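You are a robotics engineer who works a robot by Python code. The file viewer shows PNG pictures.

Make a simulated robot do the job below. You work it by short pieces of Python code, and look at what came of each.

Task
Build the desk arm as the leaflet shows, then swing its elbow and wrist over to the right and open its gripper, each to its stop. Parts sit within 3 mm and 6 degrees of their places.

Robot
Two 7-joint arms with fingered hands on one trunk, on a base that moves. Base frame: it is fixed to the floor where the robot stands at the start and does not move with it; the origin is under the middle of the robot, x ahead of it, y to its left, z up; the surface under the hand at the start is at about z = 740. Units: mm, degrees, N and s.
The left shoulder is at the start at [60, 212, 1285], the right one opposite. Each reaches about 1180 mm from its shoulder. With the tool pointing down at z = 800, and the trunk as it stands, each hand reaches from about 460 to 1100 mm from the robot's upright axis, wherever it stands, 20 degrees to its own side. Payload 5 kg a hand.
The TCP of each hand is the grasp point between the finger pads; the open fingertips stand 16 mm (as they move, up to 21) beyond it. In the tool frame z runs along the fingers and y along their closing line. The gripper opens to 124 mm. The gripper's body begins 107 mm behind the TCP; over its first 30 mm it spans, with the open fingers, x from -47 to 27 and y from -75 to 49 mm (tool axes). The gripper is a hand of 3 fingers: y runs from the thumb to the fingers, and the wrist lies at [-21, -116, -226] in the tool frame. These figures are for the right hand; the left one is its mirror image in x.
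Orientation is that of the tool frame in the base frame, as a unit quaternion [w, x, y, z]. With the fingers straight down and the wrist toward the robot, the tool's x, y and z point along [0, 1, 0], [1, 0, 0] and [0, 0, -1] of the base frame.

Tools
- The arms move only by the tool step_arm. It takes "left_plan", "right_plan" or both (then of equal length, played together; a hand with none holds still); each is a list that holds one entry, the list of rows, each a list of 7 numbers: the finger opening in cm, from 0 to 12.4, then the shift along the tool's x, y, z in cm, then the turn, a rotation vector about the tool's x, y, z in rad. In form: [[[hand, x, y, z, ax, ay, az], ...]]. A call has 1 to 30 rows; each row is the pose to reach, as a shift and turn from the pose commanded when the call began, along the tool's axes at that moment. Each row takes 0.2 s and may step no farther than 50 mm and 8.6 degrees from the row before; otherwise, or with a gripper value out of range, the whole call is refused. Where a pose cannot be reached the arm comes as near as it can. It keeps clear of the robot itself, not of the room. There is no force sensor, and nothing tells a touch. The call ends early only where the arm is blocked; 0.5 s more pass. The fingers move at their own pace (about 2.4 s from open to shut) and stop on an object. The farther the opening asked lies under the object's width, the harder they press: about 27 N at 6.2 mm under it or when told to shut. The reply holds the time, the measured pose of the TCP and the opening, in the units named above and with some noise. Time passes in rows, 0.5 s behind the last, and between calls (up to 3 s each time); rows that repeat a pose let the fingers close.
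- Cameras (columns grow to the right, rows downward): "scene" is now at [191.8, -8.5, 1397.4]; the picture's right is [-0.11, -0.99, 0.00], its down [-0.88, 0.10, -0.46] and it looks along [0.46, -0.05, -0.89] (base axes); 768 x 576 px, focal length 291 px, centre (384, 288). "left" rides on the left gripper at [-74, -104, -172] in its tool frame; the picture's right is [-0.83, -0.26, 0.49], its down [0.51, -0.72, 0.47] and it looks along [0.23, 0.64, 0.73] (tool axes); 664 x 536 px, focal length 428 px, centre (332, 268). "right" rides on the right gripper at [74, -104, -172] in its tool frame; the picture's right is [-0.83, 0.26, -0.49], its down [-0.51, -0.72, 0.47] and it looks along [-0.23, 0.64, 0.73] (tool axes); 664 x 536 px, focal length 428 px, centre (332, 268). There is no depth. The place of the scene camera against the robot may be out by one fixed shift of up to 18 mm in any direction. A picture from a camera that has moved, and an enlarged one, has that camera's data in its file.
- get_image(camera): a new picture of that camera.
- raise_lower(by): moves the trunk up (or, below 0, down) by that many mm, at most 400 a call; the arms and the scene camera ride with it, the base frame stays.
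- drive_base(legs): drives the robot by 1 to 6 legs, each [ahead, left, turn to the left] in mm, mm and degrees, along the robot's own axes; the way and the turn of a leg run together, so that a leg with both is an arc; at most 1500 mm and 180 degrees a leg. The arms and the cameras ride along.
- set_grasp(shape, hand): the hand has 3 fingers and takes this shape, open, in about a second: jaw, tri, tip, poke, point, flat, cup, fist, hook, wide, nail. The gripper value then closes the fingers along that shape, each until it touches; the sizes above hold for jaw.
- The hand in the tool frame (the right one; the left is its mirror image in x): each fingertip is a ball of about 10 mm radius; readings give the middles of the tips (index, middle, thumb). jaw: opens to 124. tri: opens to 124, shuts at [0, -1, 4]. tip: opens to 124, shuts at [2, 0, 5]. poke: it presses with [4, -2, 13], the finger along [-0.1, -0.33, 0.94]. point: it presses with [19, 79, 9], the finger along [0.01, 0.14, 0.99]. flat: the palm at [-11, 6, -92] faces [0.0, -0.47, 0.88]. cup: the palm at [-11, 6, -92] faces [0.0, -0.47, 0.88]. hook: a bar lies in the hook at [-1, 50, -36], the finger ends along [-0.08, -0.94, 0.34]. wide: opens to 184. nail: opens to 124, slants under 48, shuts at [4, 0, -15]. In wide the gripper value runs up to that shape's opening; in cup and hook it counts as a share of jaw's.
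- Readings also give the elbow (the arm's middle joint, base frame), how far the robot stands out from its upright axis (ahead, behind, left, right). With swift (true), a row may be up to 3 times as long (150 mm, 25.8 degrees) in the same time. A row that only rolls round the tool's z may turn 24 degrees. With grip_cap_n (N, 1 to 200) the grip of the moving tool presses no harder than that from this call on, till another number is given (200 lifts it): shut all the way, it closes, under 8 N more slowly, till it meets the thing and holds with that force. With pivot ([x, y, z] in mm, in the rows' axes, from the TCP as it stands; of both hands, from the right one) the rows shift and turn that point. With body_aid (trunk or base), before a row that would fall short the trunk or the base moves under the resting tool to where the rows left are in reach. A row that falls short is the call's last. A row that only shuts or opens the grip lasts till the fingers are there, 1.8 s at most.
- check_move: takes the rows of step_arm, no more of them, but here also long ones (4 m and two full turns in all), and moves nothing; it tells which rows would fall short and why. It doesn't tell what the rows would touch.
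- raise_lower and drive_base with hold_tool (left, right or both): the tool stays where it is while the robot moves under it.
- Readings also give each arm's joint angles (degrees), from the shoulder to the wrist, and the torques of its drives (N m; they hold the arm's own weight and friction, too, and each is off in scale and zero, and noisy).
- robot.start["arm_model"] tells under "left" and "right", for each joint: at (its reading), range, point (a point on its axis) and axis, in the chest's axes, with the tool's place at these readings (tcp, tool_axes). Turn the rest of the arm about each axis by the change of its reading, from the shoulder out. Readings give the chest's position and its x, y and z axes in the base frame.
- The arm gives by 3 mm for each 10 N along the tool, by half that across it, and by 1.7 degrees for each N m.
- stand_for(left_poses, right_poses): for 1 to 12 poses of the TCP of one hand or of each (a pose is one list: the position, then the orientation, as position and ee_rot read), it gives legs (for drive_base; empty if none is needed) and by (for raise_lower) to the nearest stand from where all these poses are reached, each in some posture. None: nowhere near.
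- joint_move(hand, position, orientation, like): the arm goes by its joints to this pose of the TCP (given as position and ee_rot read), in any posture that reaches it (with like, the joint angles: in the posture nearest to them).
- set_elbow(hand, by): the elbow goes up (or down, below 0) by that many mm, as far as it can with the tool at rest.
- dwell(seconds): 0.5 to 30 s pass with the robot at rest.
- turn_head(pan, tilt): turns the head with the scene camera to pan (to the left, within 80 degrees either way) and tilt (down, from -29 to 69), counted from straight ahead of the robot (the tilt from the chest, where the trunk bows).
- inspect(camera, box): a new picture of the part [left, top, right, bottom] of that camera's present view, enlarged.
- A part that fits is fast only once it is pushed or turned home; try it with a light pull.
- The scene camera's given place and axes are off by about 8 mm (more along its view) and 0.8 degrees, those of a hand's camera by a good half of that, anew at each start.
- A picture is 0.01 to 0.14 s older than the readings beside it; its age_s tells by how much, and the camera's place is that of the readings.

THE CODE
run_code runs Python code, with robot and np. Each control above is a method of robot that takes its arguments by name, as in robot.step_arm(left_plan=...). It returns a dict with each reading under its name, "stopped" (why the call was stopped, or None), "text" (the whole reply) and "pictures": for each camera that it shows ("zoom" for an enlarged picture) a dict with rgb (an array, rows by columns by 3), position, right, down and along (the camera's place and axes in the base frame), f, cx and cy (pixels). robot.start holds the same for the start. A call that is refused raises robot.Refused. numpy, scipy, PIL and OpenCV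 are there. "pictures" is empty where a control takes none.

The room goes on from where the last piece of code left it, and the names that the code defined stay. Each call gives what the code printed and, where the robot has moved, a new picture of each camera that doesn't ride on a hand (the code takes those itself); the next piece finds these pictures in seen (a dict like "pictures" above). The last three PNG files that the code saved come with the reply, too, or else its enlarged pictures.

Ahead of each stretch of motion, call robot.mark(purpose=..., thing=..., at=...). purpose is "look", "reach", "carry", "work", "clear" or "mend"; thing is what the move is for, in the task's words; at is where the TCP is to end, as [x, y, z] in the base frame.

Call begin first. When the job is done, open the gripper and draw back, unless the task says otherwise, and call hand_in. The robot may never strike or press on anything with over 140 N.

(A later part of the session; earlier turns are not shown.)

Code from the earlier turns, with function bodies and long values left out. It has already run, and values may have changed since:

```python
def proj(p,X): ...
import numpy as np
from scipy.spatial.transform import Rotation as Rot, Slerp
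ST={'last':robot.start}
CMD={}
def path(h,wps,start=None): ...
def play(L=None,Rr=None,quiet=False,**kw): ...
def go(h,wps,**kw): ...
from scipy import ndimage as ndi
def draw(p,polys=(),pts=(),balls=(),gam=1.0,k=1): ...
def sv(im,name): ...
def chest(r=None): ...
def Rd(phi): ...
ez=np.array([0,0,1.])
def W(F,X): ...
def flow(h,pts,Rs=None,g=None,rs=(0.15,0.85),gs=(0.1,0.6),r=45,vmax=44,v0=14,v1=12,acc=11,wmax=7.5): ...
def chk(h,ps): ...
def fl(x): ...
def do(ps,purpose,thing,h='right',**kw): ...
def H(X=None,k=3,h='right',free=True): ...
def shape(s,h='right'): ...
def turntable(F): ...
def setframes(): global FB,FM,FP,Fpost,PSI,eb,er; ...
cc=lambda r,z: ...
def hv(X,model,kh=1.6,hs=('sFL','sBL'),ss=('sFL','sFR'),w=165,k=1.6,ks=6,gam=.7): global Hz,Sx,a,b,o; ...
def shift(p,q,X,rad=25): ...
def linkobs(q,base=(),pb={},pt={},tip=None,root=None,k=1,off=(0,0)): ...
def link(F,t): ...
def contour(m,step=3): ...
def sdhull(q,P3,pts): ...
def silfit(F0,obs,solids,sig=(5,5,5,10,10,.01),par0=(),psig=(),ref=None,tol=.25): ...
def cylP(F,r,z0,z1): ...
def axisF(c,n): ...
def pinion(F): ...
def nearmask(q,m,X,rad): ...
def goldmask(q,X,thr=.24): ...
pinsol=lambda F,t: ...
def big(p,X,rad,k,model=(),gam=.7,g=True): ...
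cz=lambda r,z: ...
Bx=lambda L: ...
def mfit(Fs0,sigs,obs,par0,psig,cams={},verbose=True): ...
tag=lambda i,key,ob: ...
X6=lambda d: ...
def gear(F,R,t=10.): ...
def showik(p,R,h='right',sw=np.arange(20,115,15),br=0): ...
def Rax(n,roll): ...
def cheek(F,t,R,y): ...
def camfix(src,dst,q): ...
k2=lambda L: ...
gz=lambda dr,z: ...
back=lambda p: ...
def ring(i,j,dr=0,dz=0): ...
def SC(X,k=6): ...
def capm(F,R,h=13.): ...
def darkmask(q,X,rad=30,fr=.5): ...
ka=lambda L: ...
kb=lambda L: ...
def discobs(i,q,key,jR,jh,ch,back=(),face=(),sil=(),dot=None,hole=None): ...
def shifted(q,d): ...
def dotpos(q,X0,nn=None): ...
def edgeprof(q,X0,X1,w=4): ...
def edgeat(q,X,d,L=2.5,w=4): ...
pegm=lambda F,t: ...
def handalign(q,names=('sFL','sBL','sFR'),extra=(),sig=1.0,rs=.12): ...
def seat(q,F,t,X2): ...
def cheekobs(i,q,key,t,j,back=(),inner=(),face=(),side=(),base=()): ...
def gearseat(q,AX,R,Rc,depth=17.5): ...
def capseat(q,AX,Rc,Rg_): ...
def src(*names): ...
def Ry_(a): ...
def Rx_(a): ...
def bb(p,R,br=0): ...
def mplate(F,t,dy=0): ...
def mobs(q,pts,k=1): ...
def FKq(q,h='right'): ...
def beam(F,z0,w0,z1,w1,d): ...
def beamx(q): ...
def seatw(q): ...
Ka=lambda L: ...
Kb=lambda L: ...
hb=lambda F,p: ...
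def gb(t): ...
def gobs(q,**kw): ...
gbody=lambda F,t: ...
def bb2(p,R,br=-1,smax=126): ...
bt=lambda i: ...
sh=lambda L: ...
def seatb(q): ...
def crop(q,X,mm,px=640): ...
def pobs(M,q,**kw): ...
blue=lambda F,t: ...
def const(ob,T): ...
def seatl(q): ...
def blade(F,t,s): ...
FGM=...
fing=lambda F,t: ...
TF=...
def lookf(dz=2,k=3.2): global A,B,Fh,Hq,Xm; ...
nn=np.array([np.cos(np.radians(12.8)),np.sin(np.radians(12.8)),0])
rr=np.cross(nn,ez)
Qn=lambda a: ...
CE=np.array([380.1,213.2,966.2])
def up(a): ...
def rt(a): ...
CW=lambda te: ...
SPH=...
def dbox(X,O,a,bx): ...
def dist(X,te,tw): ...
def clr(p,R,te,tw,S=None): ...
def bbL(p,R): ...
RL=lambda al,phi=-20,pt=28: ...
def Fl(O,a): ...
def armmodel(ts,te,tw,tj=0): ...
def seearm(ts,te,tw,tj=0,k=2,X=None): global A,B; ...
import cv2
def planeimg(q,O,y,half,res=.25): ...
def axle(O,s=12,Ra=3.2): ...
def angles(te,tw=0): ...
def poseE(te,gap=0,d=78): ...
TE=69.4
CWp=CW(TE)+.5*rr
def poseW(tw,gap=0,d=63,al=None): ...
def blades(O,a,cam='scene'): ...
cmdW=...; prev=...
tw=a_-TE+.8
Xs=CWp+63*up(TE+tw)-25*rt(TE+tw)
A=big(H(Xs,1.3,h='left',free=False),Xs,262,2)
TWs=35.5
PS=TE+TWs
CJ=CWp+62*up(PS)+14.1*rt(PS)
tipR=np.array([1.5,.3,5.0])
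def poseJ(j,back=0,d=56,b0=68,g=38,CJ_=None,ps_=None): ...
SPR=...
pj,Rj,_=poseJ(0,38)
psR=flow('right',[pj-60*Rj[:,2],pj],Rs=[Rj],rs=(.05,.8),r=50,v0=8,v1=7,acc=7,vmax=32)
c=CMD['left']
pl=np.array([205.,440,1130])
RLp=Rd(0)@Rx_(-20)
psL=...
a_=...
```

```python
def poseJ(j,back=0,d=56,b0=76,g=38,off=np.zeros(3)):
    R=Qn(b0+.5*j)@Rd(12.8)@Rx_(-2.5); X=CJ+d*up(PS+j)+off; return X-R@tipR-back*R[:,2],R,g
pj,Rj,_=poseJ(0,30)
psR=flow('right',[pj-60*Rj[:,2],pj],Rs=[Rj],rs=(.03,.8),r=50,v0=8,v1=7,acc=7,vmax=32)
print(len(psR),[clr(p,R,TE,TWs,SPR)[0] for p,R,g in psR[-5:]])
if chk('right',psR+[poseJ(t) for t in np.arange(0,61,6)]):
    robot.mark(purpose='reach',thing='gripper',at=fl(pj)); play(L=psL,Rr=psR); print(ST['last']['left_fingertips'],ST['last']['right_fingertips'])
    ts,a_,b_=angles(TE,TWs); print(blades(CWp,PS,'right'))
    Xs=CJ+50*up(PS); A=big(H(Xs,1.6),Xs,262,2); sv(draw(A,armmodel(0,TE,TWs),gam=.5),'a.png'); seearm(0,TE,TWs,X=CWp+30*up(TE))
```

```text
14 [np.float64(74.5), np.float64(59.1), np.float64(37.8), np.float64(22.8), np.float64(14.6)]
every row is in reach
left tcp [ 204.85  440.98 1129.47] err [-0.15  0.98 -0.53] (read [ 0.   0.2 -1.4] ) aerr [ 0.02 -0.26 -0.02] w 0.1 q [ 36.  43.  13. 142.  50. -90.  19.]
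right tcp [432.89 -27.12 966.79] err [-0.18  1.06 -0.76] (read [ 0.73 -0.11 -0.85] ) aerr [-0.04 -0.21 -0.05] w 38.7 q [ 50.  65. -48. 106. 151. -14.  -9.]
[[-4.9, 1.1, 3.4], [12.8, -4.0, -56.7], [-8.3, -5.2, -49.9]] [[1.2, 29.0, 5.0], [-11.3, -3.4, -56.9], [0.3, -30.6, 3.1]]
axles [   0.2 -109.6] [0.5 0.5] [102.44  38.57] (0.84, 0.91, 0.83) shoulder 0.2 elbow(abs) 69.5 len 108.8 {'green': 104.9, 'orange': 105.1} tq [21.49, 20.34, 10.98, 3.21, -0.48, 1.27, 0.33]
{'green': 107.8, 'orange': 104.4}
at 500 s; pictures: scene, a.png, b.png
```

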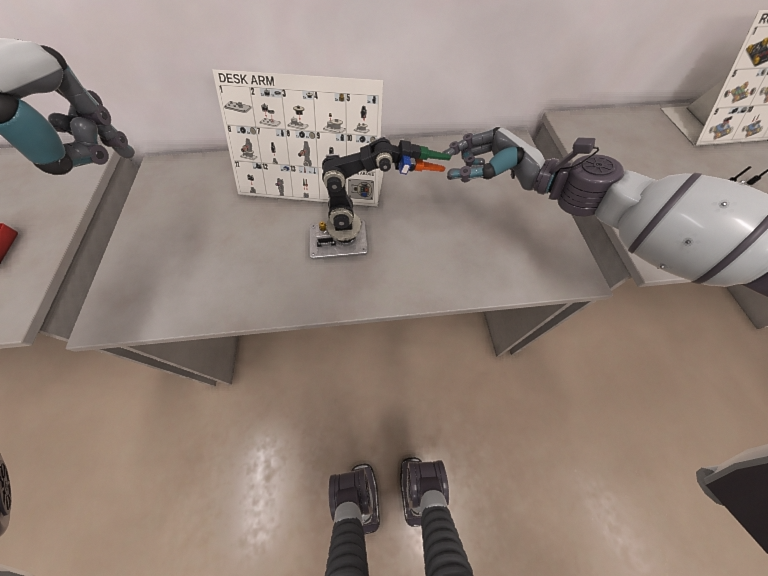

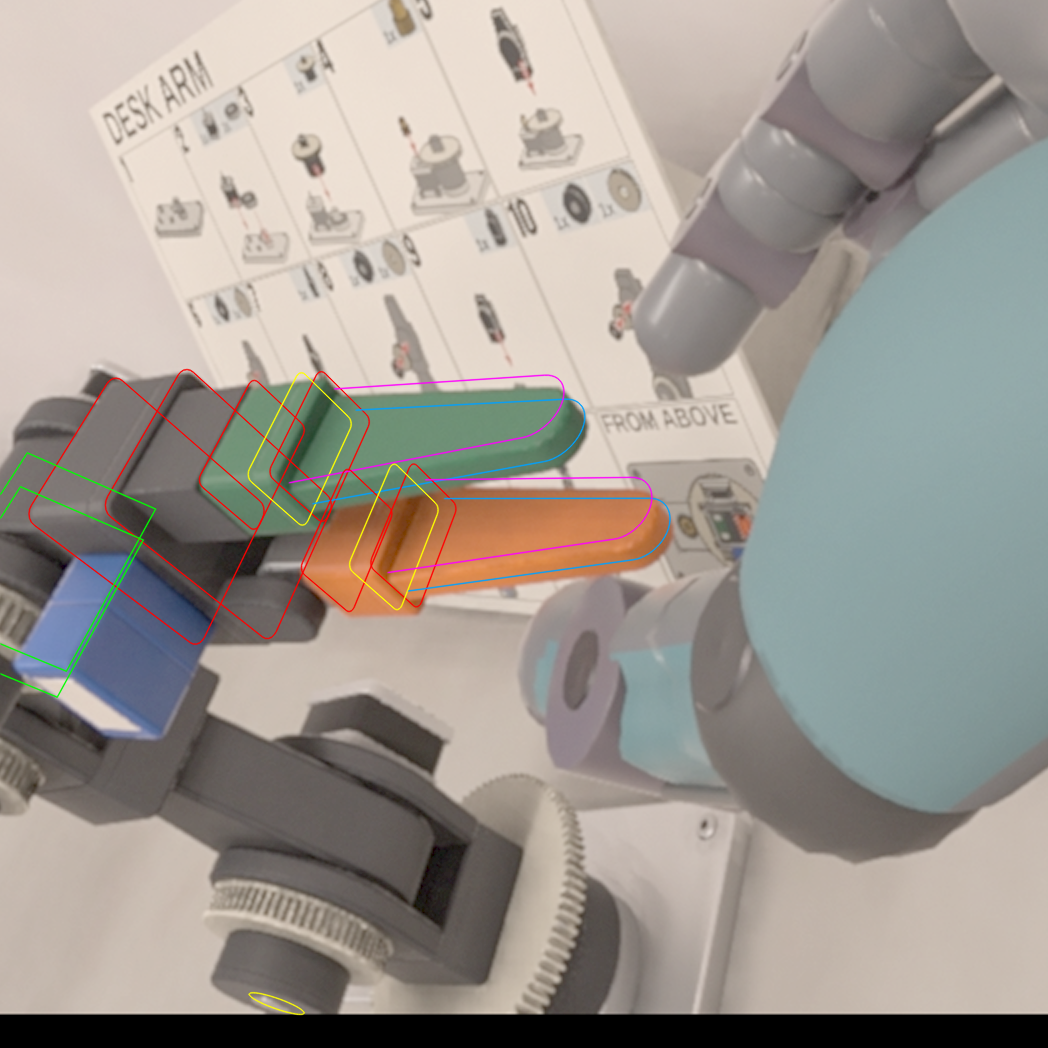

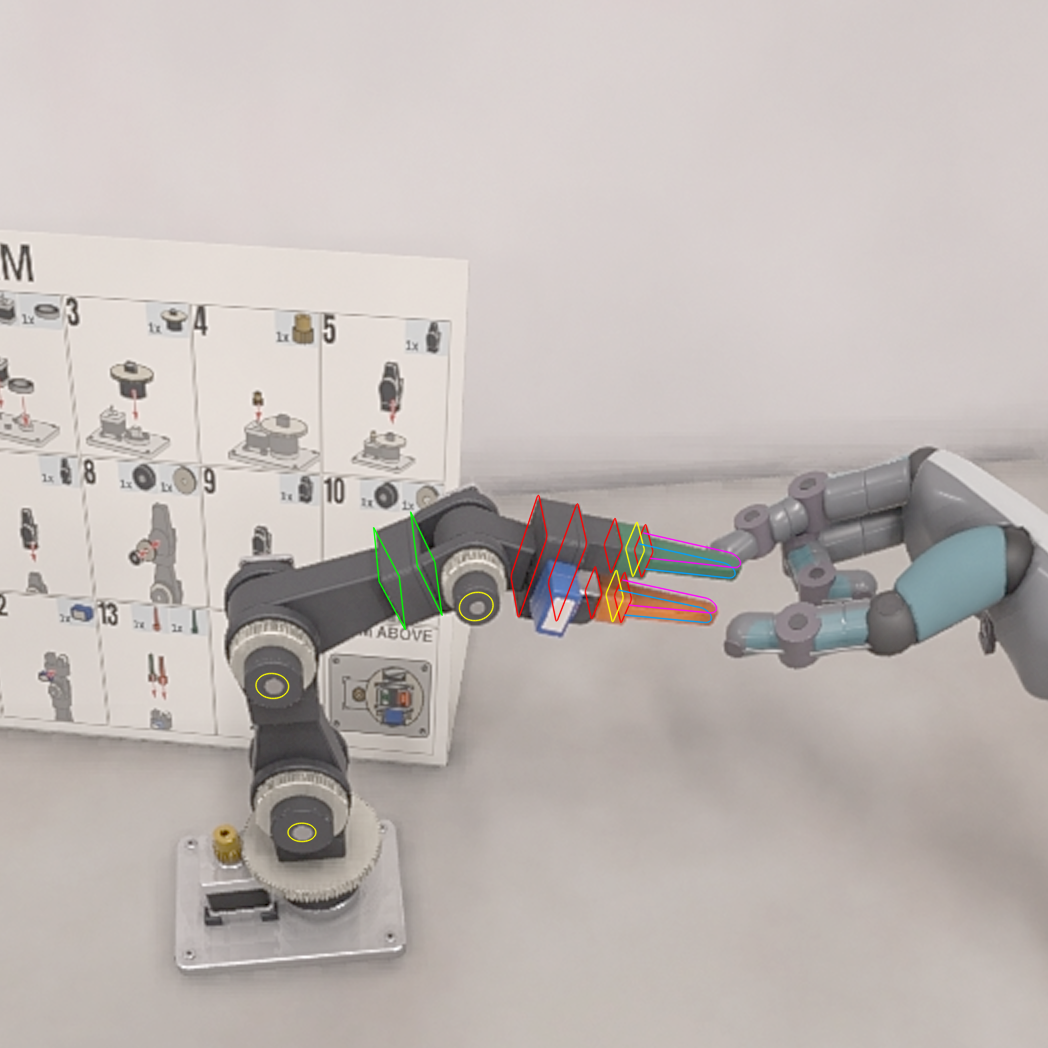

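```python
c=CMD['right']; ft=[c['p']+c['R']@np.array(t) for t in ST['last']['right_fingertips']]
Xs=CJ+75*up(PS); B=big(SC(Xs,6),Xs,150,3.5) if 0 else big(SC(Xs,6),Xs,175,3)
def ball(q,X,R):
    d=X-q['position']; d/=np.linalg.norm(d); u=np.cross(d,ez); u/=np.linalg.norm(u); v=np.cross(d,u); return np.array([X+R*(np.cos(t)*u+np.sin(t)*v) for t in np.linspace(0,6.29,40)])
Fo0=Fl(CJ+9.3*up(PS),PS)
sv(draw(B,fing(Fo0,TF)+[(ball(B,ft[0],8.7),1),(ball(B,ft[2],11.3),1)],gam=.6),'b.png')
A=big(H(Xs,3),Xs,262,2); sv(draw(A,fing(Fo0,TF)+[(ball(A,ft[0],8.7),1),(ball(A,ft[2],11.3),1)],gam=.6),'a.png')
```

```text
at 500 s; pictures: b.png, a.png
```

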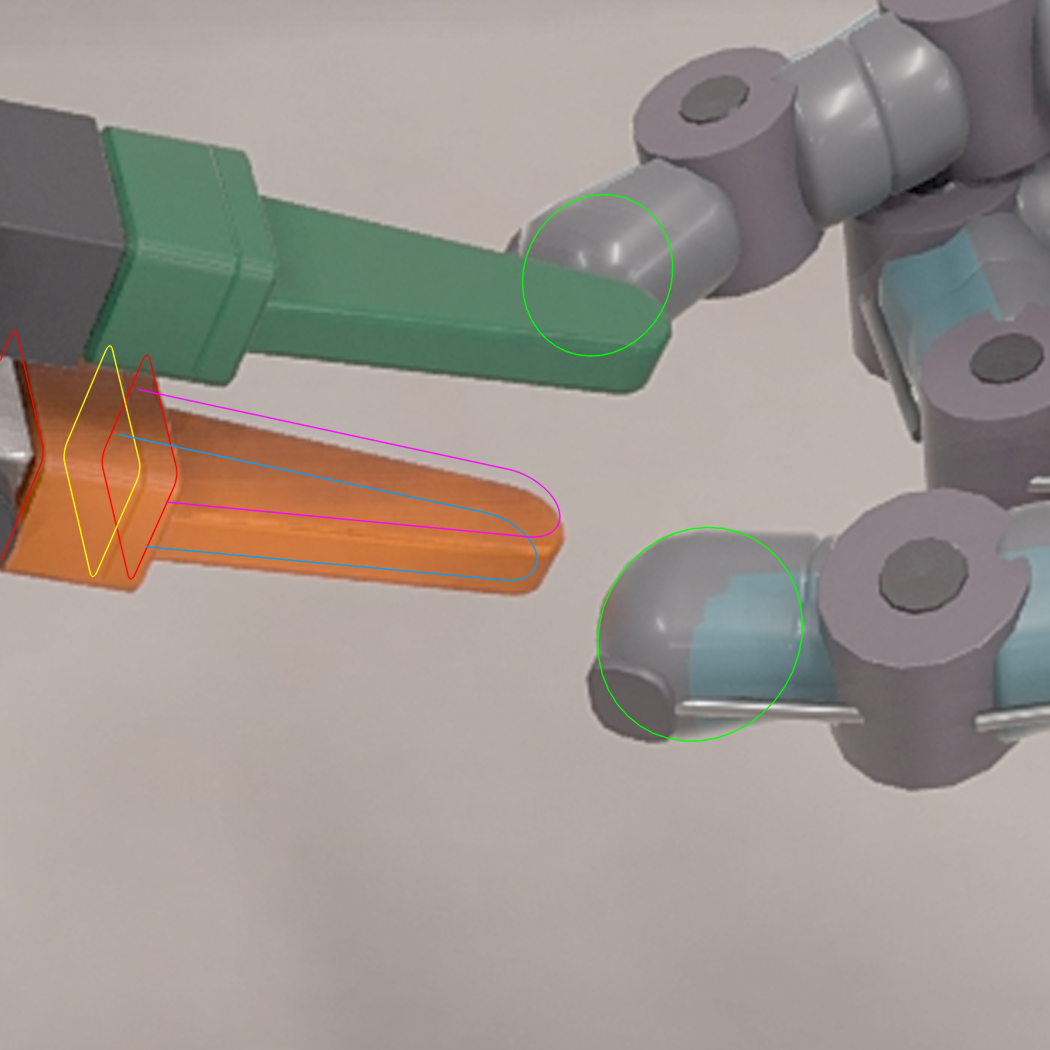

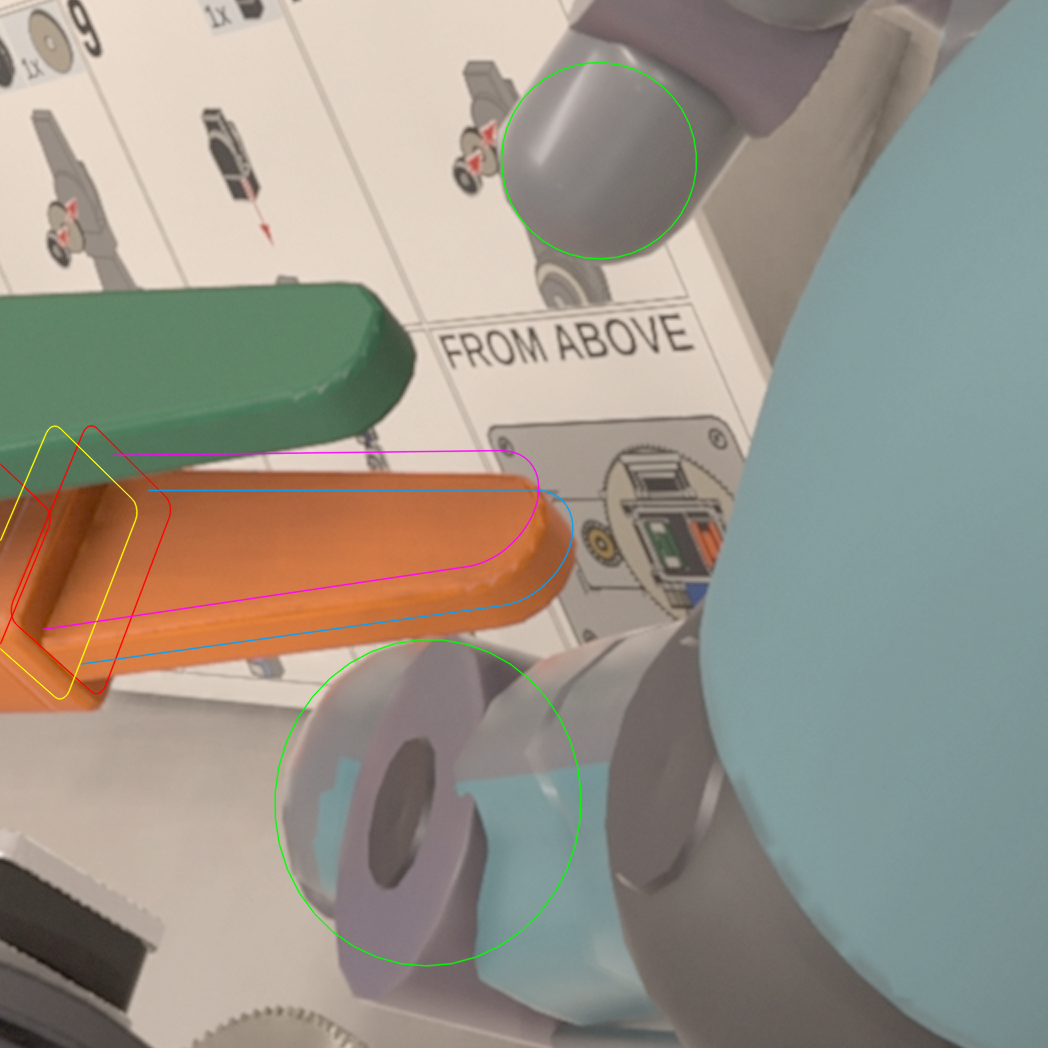

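```python
ob=tag(0,'s',pobs(FGM,B,fm=[(175,411),(350,449),(515,487),(555,512)],fp=[(160,560),(330,576),(510,594),(532,588)],base=[(8,571)],top=[(132,588),(178,487)]))
ob+=tag(0,'h',pobs(FGM,A,fm=[(200,470),(380,473),(510,476),(540,500),(480,585),(300,613),(60,648)],fp=[(110,679),(300,652),(505,624),(560,590),(575,548)],top=[(98,707)]))
(Fo1,),_=mfit([Fo0],[(2,3,2,2,2,2)],ob,TF,[.15]*8,cams=dict(s=.3,h=.4),verbose=False)
off=W(Fo1,[0,0,46.7])-W(Fo0,[0,0,46.7]); print('off (rt,n,up)',np.round([off@rt(PS),off@nn,off@up(PS)],2),np.degrees(Rot.from_matrix(Fo0[1].T@Fo1[1]).as_rotvec()))
tipR=np.array([1.0,-.3,5.0])
pg_,Rg_,_=poseJ(0,0,off=off); print(pg_-CMD['right']['p'])
sv(draw(A,fing(Fo1,TF),gam=.6),'a.png')
```

```text
off (rt,n,up) [ 0.69 -1.52  0.41] [0.24 0.09 0.33]
[-6.04 28.33 -7.53]
at 500 s; pictures: a.png
```

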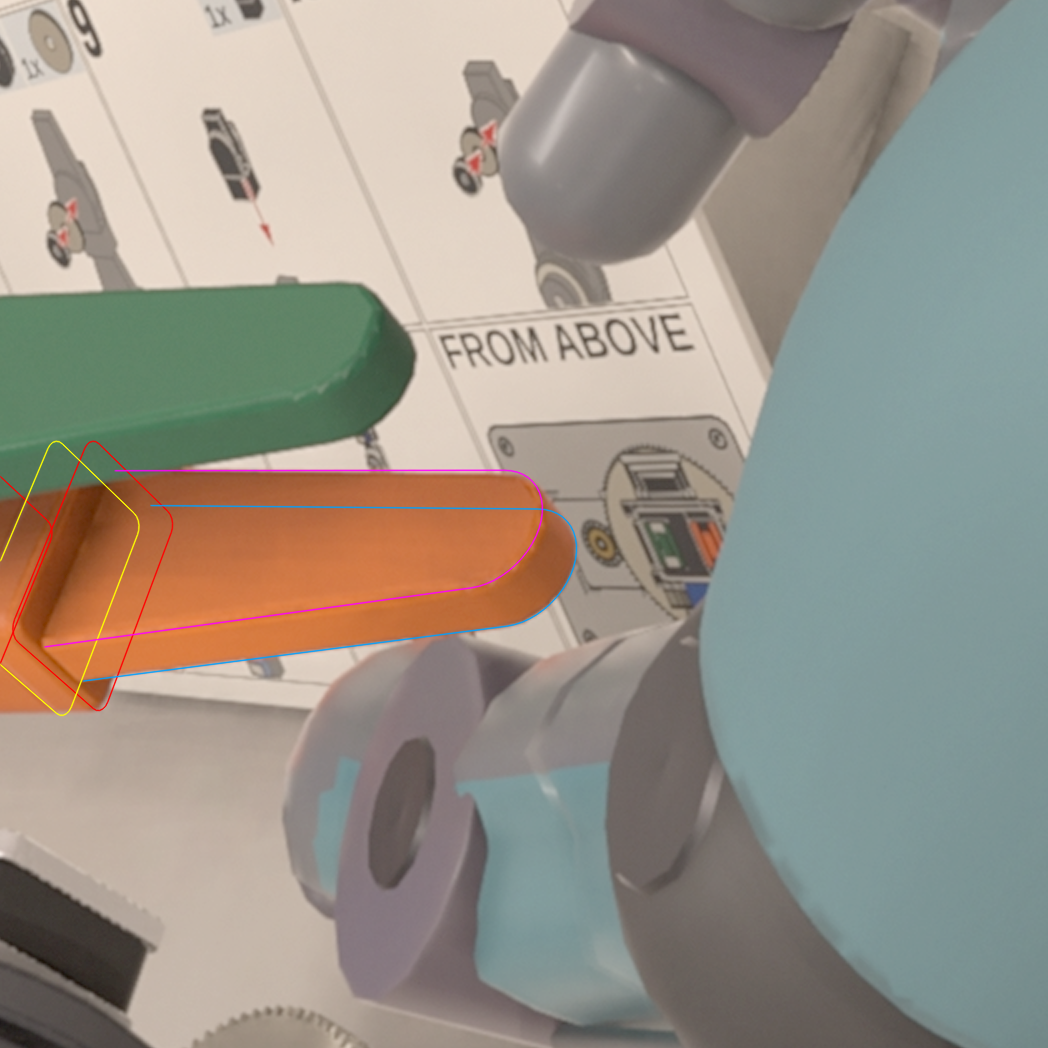

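```python
tipR=np.array([.6,.7,5.0])
pg_,Rg_,_=poseJ(0,0,off=off)
do(path('right',[dict(p=pg_-7*Rg_[:,2],v=12,g=32),dict(p=pg_,g=24,n=2)]),'reach','gripper')
robot.mark(purpose='work',thing='gripper',at=fl(poseJ(12,off=off)[0]))
go('right',[dict(g=6,n=4)],grip_cap_n=14); print(ST['last']['right_fingertips'])
A=big(H(Xs,2.2),Xs,262,2); sv(draw(A,fing(Fo1,TF),gam=.6),'a.png')
B=big(SC(Xs,6),CJ+45*up(PS),175,3); sv(draw(B,fing(Fo1,TF),gam=.6),'b.png')
```

```text
every row is in reach
right tcp [425.66  -0.15 959.86] err [-0.36 -0.2  -0.54] (read [ 0.88 -1.06 -0.1 ] ) aerr [-0.12 -0.14  0.05] w 24.6 q [ 49.  62. -48. 107. 141. -12.  -1.]
right tcp [425.57  -0.01 959.81] err [-0.46 -0.06 -0.59] (read [ 0.78 -0.86 -0.1 ] ) aerr [-0.15 -0.08  0.04] w 14.5 q [ 49.  62. -48. 107. 141. -12.  -1.]
[[3.2, 13.5, 3.5], [-13.0, -3.9, -67.5], [-0.3, -14.7, 2.8]]
at 503 s; pictures: scene, a.png, b.png
```

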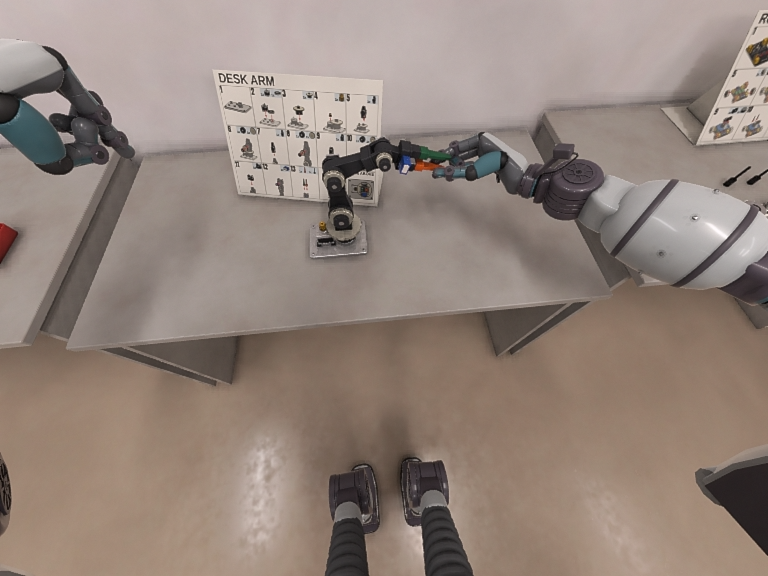

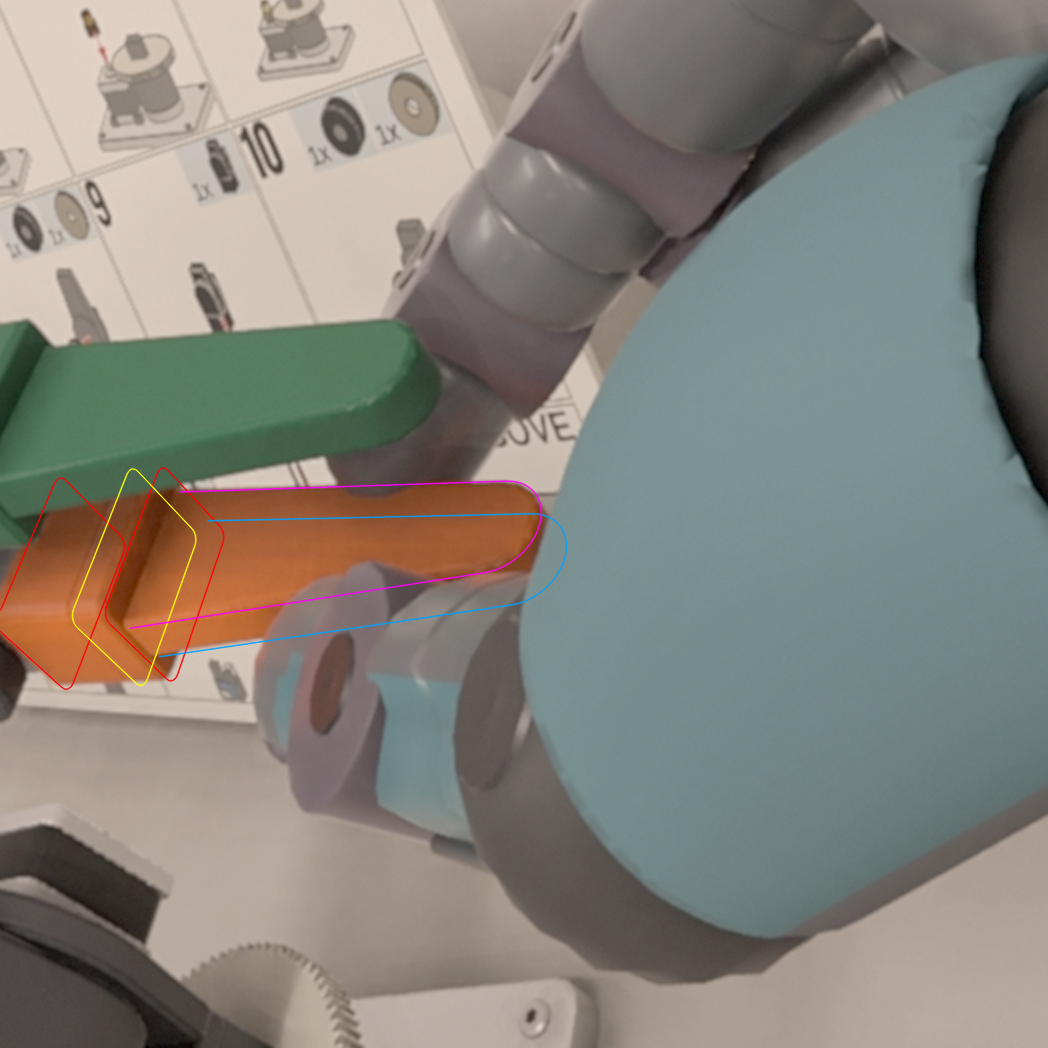

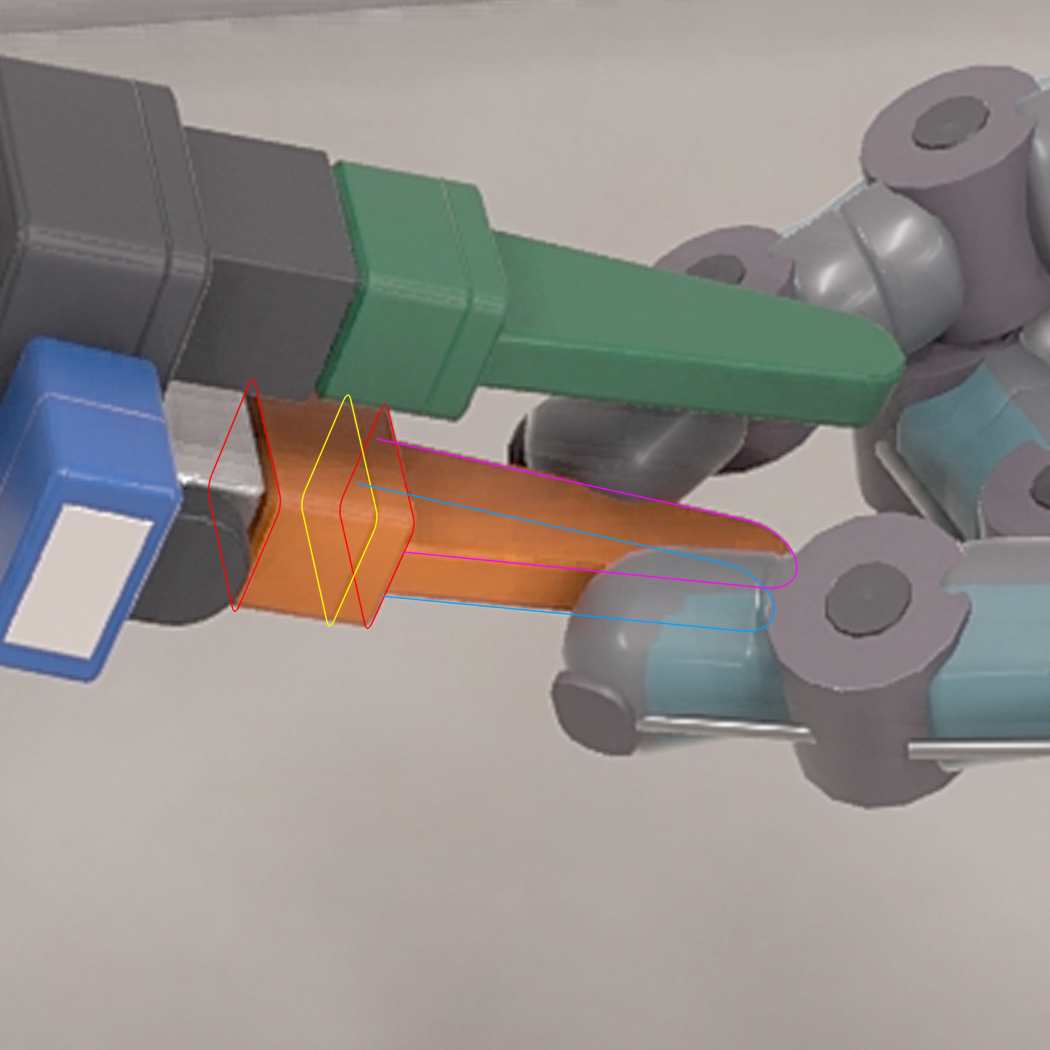

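```python
def jawang(j,rs=(31,44)):
    O=CJ+off; q=SC(O+38*up(PS+j),6); ths=np.arange(-25,25.01,.1)+PS+j; out=[]
    for r_ in np.linspace(*rs,8):
        X=np.array([O+r_*up(t) for t in ths]); uv=proj(q,X).astype(np.float32); im=cv2.remap(q['rgb'].astype(np.float32),uv[None,:,0],uv[None,:,1],cv2.INTER_LINEAR)[0]
        m=(im[:,0]>im[:,1]*1.35)&(im[:,1]>im[:,2]*1.15); i=np.where(m)[0]
        if len(i): out.append((ths[i[0]]+ths[i[-1]])/2-PS)
    return float(np.median(out))
j0=jawang(0); print('j0',j0)
PJ=lambda j:poseJ(j,off=off,g=6)
do([PJ(t) for t in (3,7,11,14)],'work','gripper'); cmdJ=14.; prev=jawang(13)-j0; print('jaw',prev,ST['last']['right_fingertips'])
robot.mark(purpose='work',thing='gripper',at=fl(PJ(35)[0]))
while cmdJ<48 and prev>cmdJ-4:
    cmdJ+=4
    r=play(Rr=[PJ(cmdJ)],quiet=True); err=np.array(r['right_position'])-CMD['right']['p']; a_=jawang(prev+3)-j0
    print('cmd',cmdJ,'jaw %.1f step %.1f'%(a_,a_-prev),'err',np.round([err@rt(PS+a_),err@nn,err@up(PS+a_)],1),r['right_gripper_width'],r['right_fingertips'],np.round(r['right_joint angles']))
    if r['stopped'] or a_-prev<2.4: break
    prev=a_
Fo2=Fl(CJ+off+9.3*up(PS+a_),PS+a_)
A=big(H(CJ+50*up(PS+a_),1.8,free=False),CJ+50*up(PS+a_),262,2); sv(draw(A,fing(Fo2,TF),gam=.6),'a.png')
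B=big(SC(CJ+35*up(PS+a_),6),CJ+35*up(PS+a_),175,3); sv(draw(B,fing(Fo2,TF),gam=.6),'b.png')
```

```text
j0 -0.1499999999996504
every row is in reach
right tcp [424.01   6.38 947.42] err [-0.89  1.39  0.3 ] (read [-0.4  -0.88 -0.33] ) aerr [-0.22  0.06  0.01] w 14.5 q [ 38.  54. -34. 104. 139. -18.  -2.]
jaw 13.175000000000004 [[3.2, 13.5, 3.5], [-11.4, -3.0, -71.4], [-0.3, -14.7, 2.8]]
cmd 18.0 jaw 17.6 step 4.4 err [ 0.9 -0.   1.4] 14.5 [[3.2, 13.5, 3.5], [-11.4, -3.0, -71.4], [-0.3, -14.7, 2.8]] [ 36.  52. -32. 103. 141. -20.  -4.]
cmd 22.0 jaw 21.1 step 3.5 err [-0.5  0.5  1.7] 14.4 [[3.2, 13.5, 3.5], [-11.4, -3.0, -71.4], [-0.3, -14.7, 2.8]] [ 35.  50. -30. 102. 142. -21.  -5.]
cmd 26.0 jaw 24.3 step 3.2 err [-1.2  0.5  0.2] 14.4 [[3.2, 13.5, 3.5], [-11.4, -3.0, -71.4], [-0.3, -14.7, 2.8]] [ 34.  48. -28. 101. 142. -23.  -6.]
cmd 30.0 jaw 29.2 step 4.9 err [ 0.3 -0.7 -0.5] 14.4 [[3.2, 13.5, 3.5], [-11.4, -3.0, -71.4], [-0.3, -14.7, 2.8]] [ 32.  45. -25. 100. 140. -25.  -6.]
cmd 34.0 jaw 32.2 step 3.0 err [-1.3 -0.3  1.5] 14.4 [[3.2, 13.5, 3.5], [-11.4, -3.0, -71.4], [-0.3, -14.7, 2.8]] [ 31.  44. -24. 100. 141. -26.  -6.]
cmd 38.0 jaw 36.6 step 4.4 err [-0.9 -0.   1.1] 14.4 [[3.2, 13.5, 3.5], [-11.4, -3.0, -71.4], [-0.3, -14.7, 2.8]] [ 30.  41. -22.  99. 140. -28.  -6.]
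cmd 42.0 jaw 40.9 step 4.3 err [-0.3 -0.8  0.5] 14.5 [[3.2, 13.5, 3.5], [-11.4, -3.0, -71.4], [-0.3, -14.7, 2.8]] [ 30.  39. -21.  98. 141. -29.  -7.]
cmd 46.0 jaw 44.9 step 3.9 err [-1.4 -0.7 -0.6] 14.5 [[3.2, 13.5, 3.5], [-11.4, -3.0, -71.4], [-0.3, -14.7, 2.8]] [ 29.  36. -19.  97. 140. -31.  -6.]
cmd 50.0 jaw 46.3 step 1.4 err [-1.9 -0.6  0.6] 14.6 [[3.2, 13.5, 3.5], [-11.4, -3.0, -71.4], [-0.3, -14.7, 2.8]] [ 28.  35. -18.  96. 141. -32.  -7.]
at 510 s; pictures: scene, a.png, b.png
```

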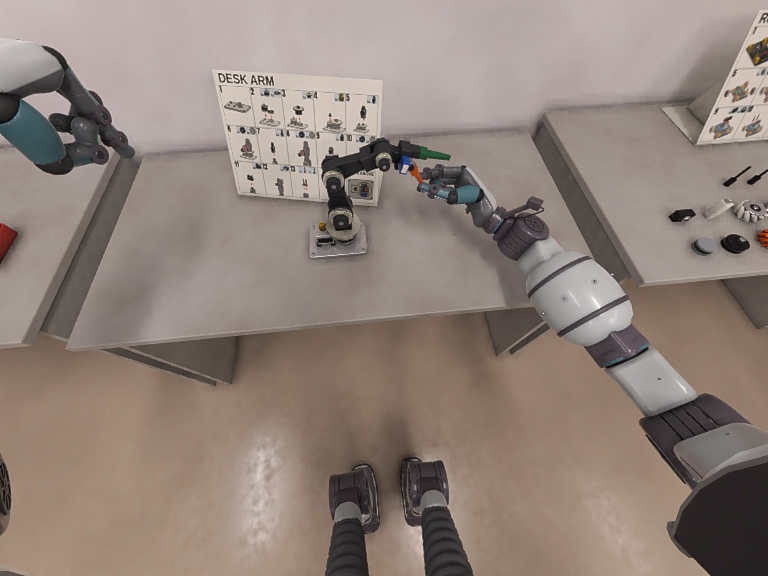

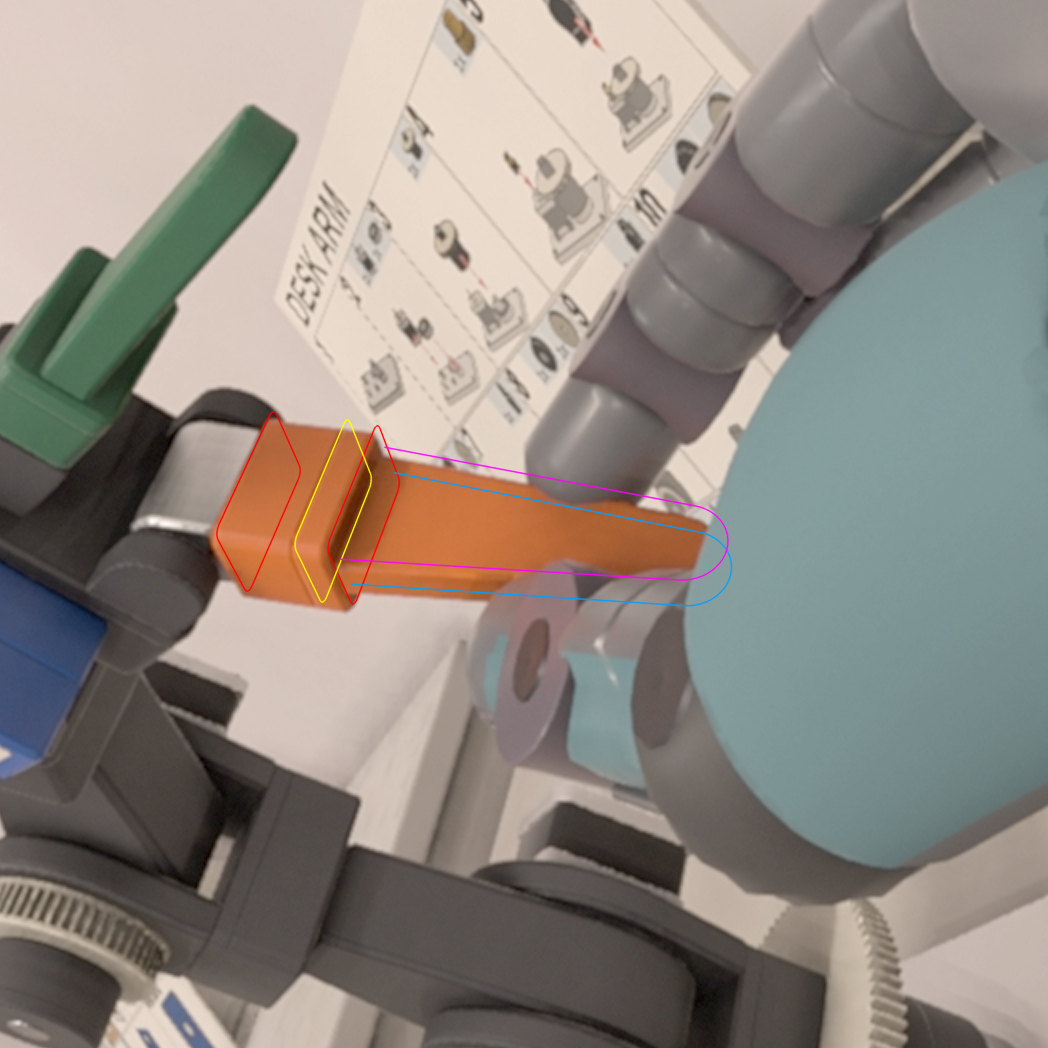

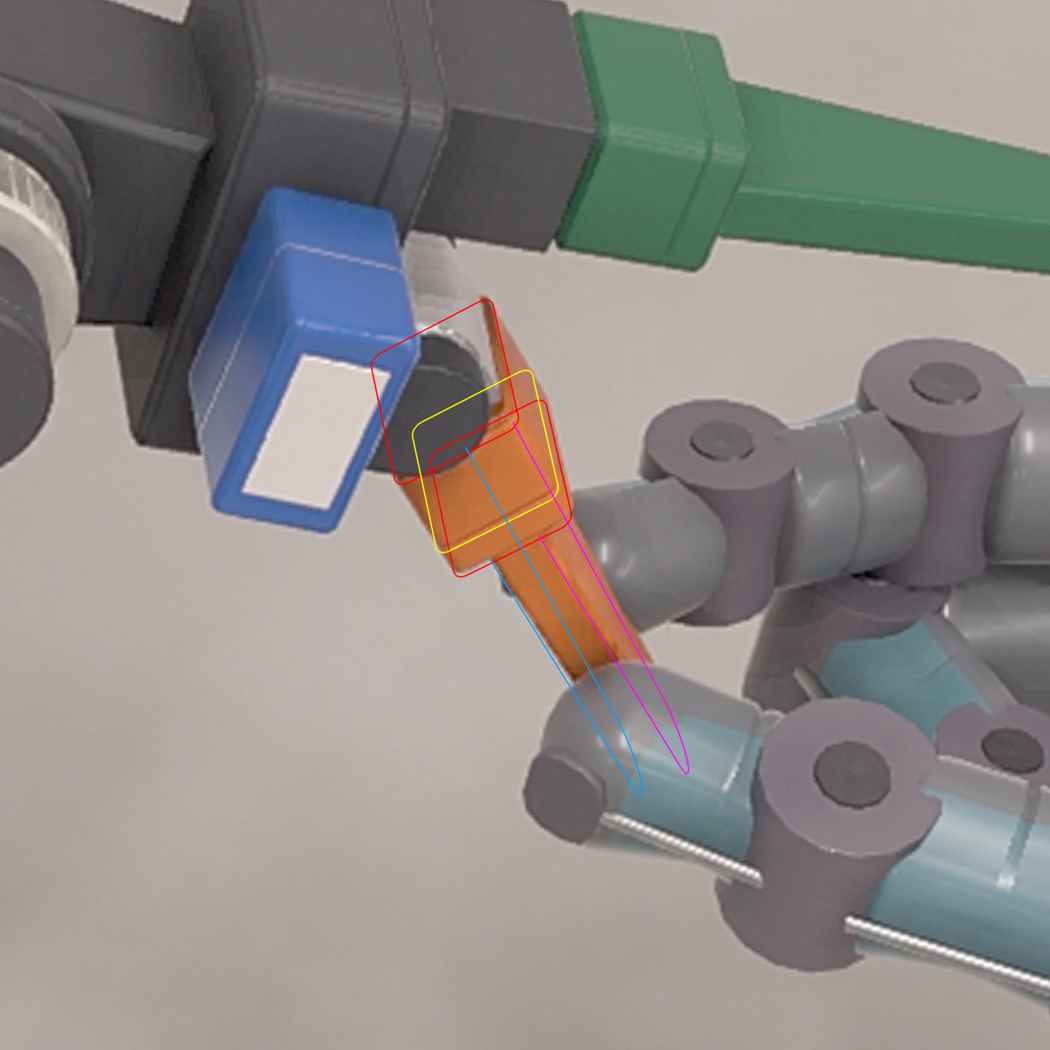

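```python
before=[jawang(46)-j0 for _ in range(3)]; tq0=ST['last']['right_joint torques']
robot.mark(purpose='work',thing='gripper',at=fl(PJ(53)[0]))
r=play(Rr=[PJ(53)]); err=np.array(r['right_position'])-CMD['right']['p']
after=[jawang(46)-j0 for _ in range(3)]
print(before,after,np.round([err@rt(PS+46),err@nn,err@up(PS+46)],1),r['right_fingertips'],tq0,r['right_joint torques'])
ts,a_e,b_=angles(TE,TWs)
B=big(SC(CJ+35*up(PS+46),6),CJ+35*up(PS+46.3),175,3); sv(draw(B,fing(Fo2,TF),gam=.6),'b.png')
```

```text
right tcp [419.2   28.19 920.13] err [ 0.55 -4.33 -0.51] (read [ 1.25 -5.12  1.27] ) aerr [-0.01  0.   -0.23] w 14.6 q [ 28.  33. -17.  95. 140. -33.  -6.]
[46.35000000000001, 46.325, 46.325] [46.625000000000014, 46.60000000000001, 46.625000000000014] [-5.2  0.1  1.5] [[3.2, 13.5, 3.5], [-11.4, -3.0, -71.4], [1.2, -14.5, 3.3]] [20.72, 15.8, 7.76, 15.26, 0.3, -1.24, -0.46] [19.77, 11.37, 4.44, 15.28, -0.17, -1.35, -0.44]
axles [  -0.3  -109.85] [0.  0.5] [101.69  38.57] (0.84, 0.91, 0.84) shoulder 0.2 elbow(abs) 69.5 len 108.6 {'green': 105.3} tq [22.19, 19.4, 11.71, 2.99, -0.28, 1.25, 0.09]
at 511 s; pictures: scene, b.png
```

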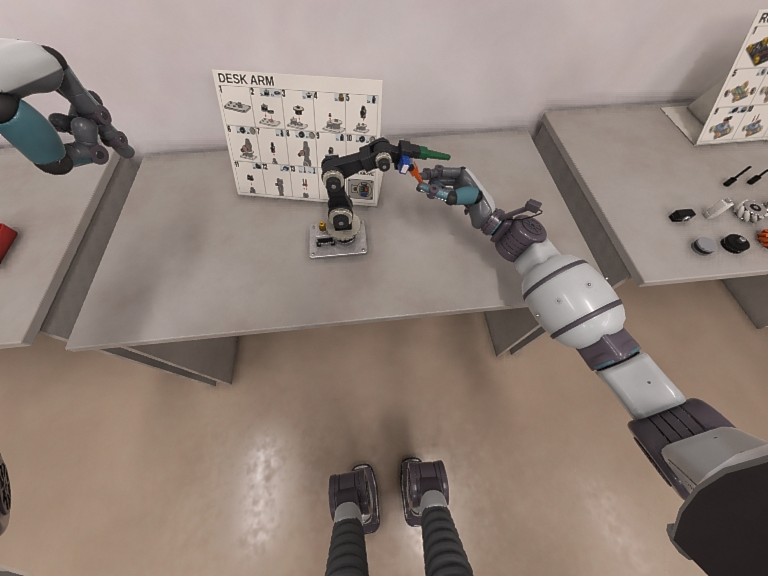

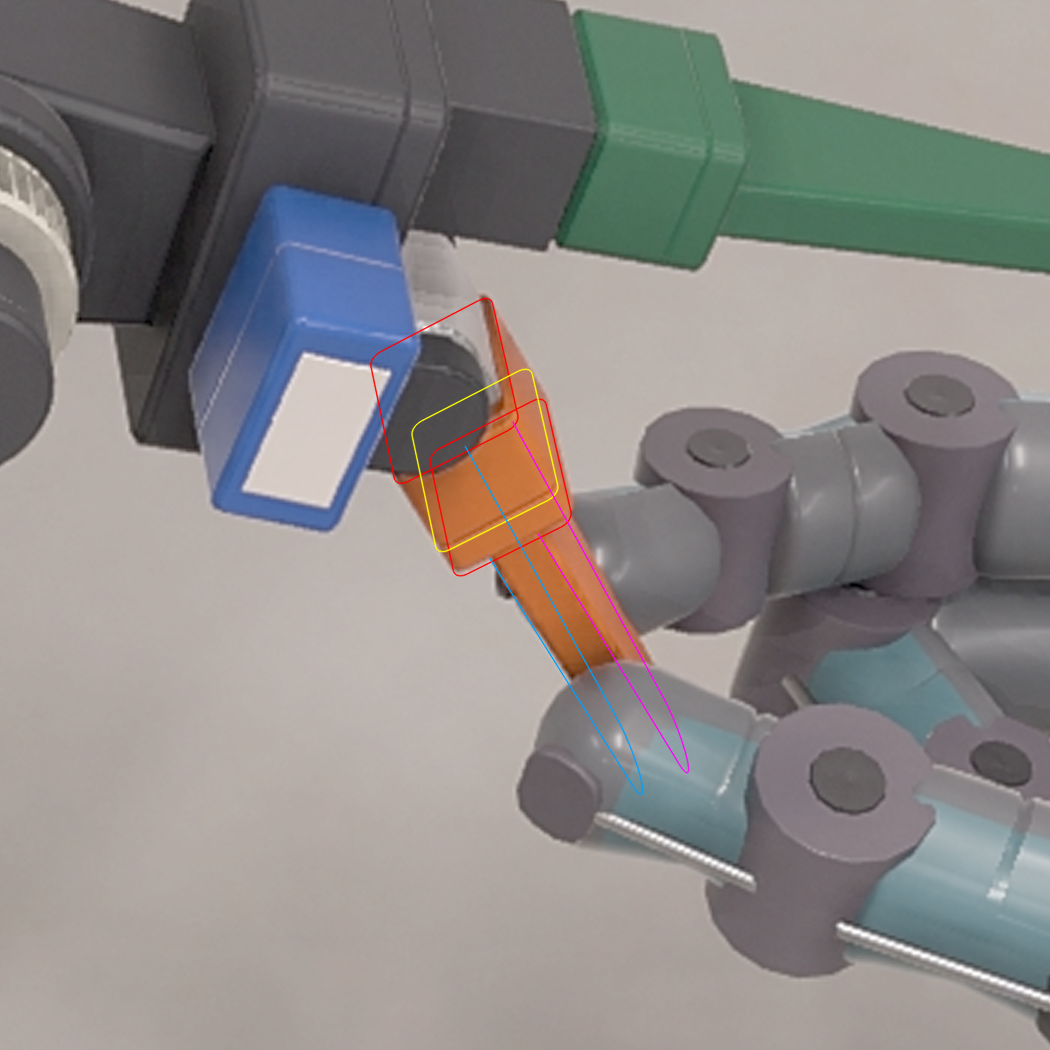

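```python
p_,R_,_=PJ(49.5)
robot.mark(purpose='clear',thing='gripper',at=fl(p_-60*R_[:,2]))
go('right',[dict(p=p_,R=R_,g=6,n=1),dict(g=40,n=3)],grip_cap_n=200)
pend=p_+150*rr-90*nn+[0,0,90]; Rend=Qn(65)@Rd(12.8)@Rx_(-15)
ps=flow('right',[p_-75*R_[:,2],pend],Rs=[Rend],rs=(.25,.95),g=124,gs=(.3,.9),r=40,v0=9,v1=10,vmax=32,acc=8)
print([clr(p,R,TE,TWs,SPR)[0] for p,R,g in ps])
do(ps,'clear','gripper')
robot.mark(purpose='clear',thing='wrist',at=fl(CMD['left']['p'])); shape('jaw','left')
ts,a_e,b_=angles(TE,TWs); print('jaw',jawang(46)-j0,jawang(46,(45,68))-j0)
Xs=CE+90*rr-10*ez; B=big(SC(Xs,2.2),Xs,262,2); sv(draw(B,[],gam=.55),'b.png')
A=big(H(CWp,1.0),CE+100*rr-30*ez,262,2); sv(draw(A,[],gam=.55),'a.png')
```

```text
right tcp [418.35  31.76 922.88] err [-1.    2.34  0.72] (read [-0.45  0.28  0.04] ) aerr [ 0.28  0.07 -0.21] w 39.5 q [ 28.  34. -18.  96. 139. -32.  -6.]
[np.float64(25.5), np.float64(25.5), np.float64(35.3), np.float64(47.7), np.float64(57.4), np.float64(67.0), np.float64(81.1), np.float64(99.1), np.float64(114.4), np.float64(124.8)]
every row is in reach
right tcp [ 365.25 -135.41 1011.82] err [ 0.43  1.37 -0.34] (read [-0.12  0.49 -0.96] ) aerr [-0.06  0.06 -0.07] w 117.0 q [ -4.  81.   2. 125. 130.   0.   8.]
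117.8 [[-8.3, 65.9, 4.9], [16.3, 67.7, 5.0], [-0.5, -70.3, 2.8]] 516.0
axles [   0.45 -110.1 ] [0.25 0.5 ] [102.19  38.57] (0.83, 0.9, 0.84) shoulder -0.1 elbow(abs) 69.5 len 108.8 {'green': 105.1, 'orange': 150.0} tq [21.85, 20.43, 10.99, 3.63, -0.31, 1.49, 0.24]
jaw 45.65000000000002 45.52499999999999
at 518 s; pictures: scene, b.png, a.png
```

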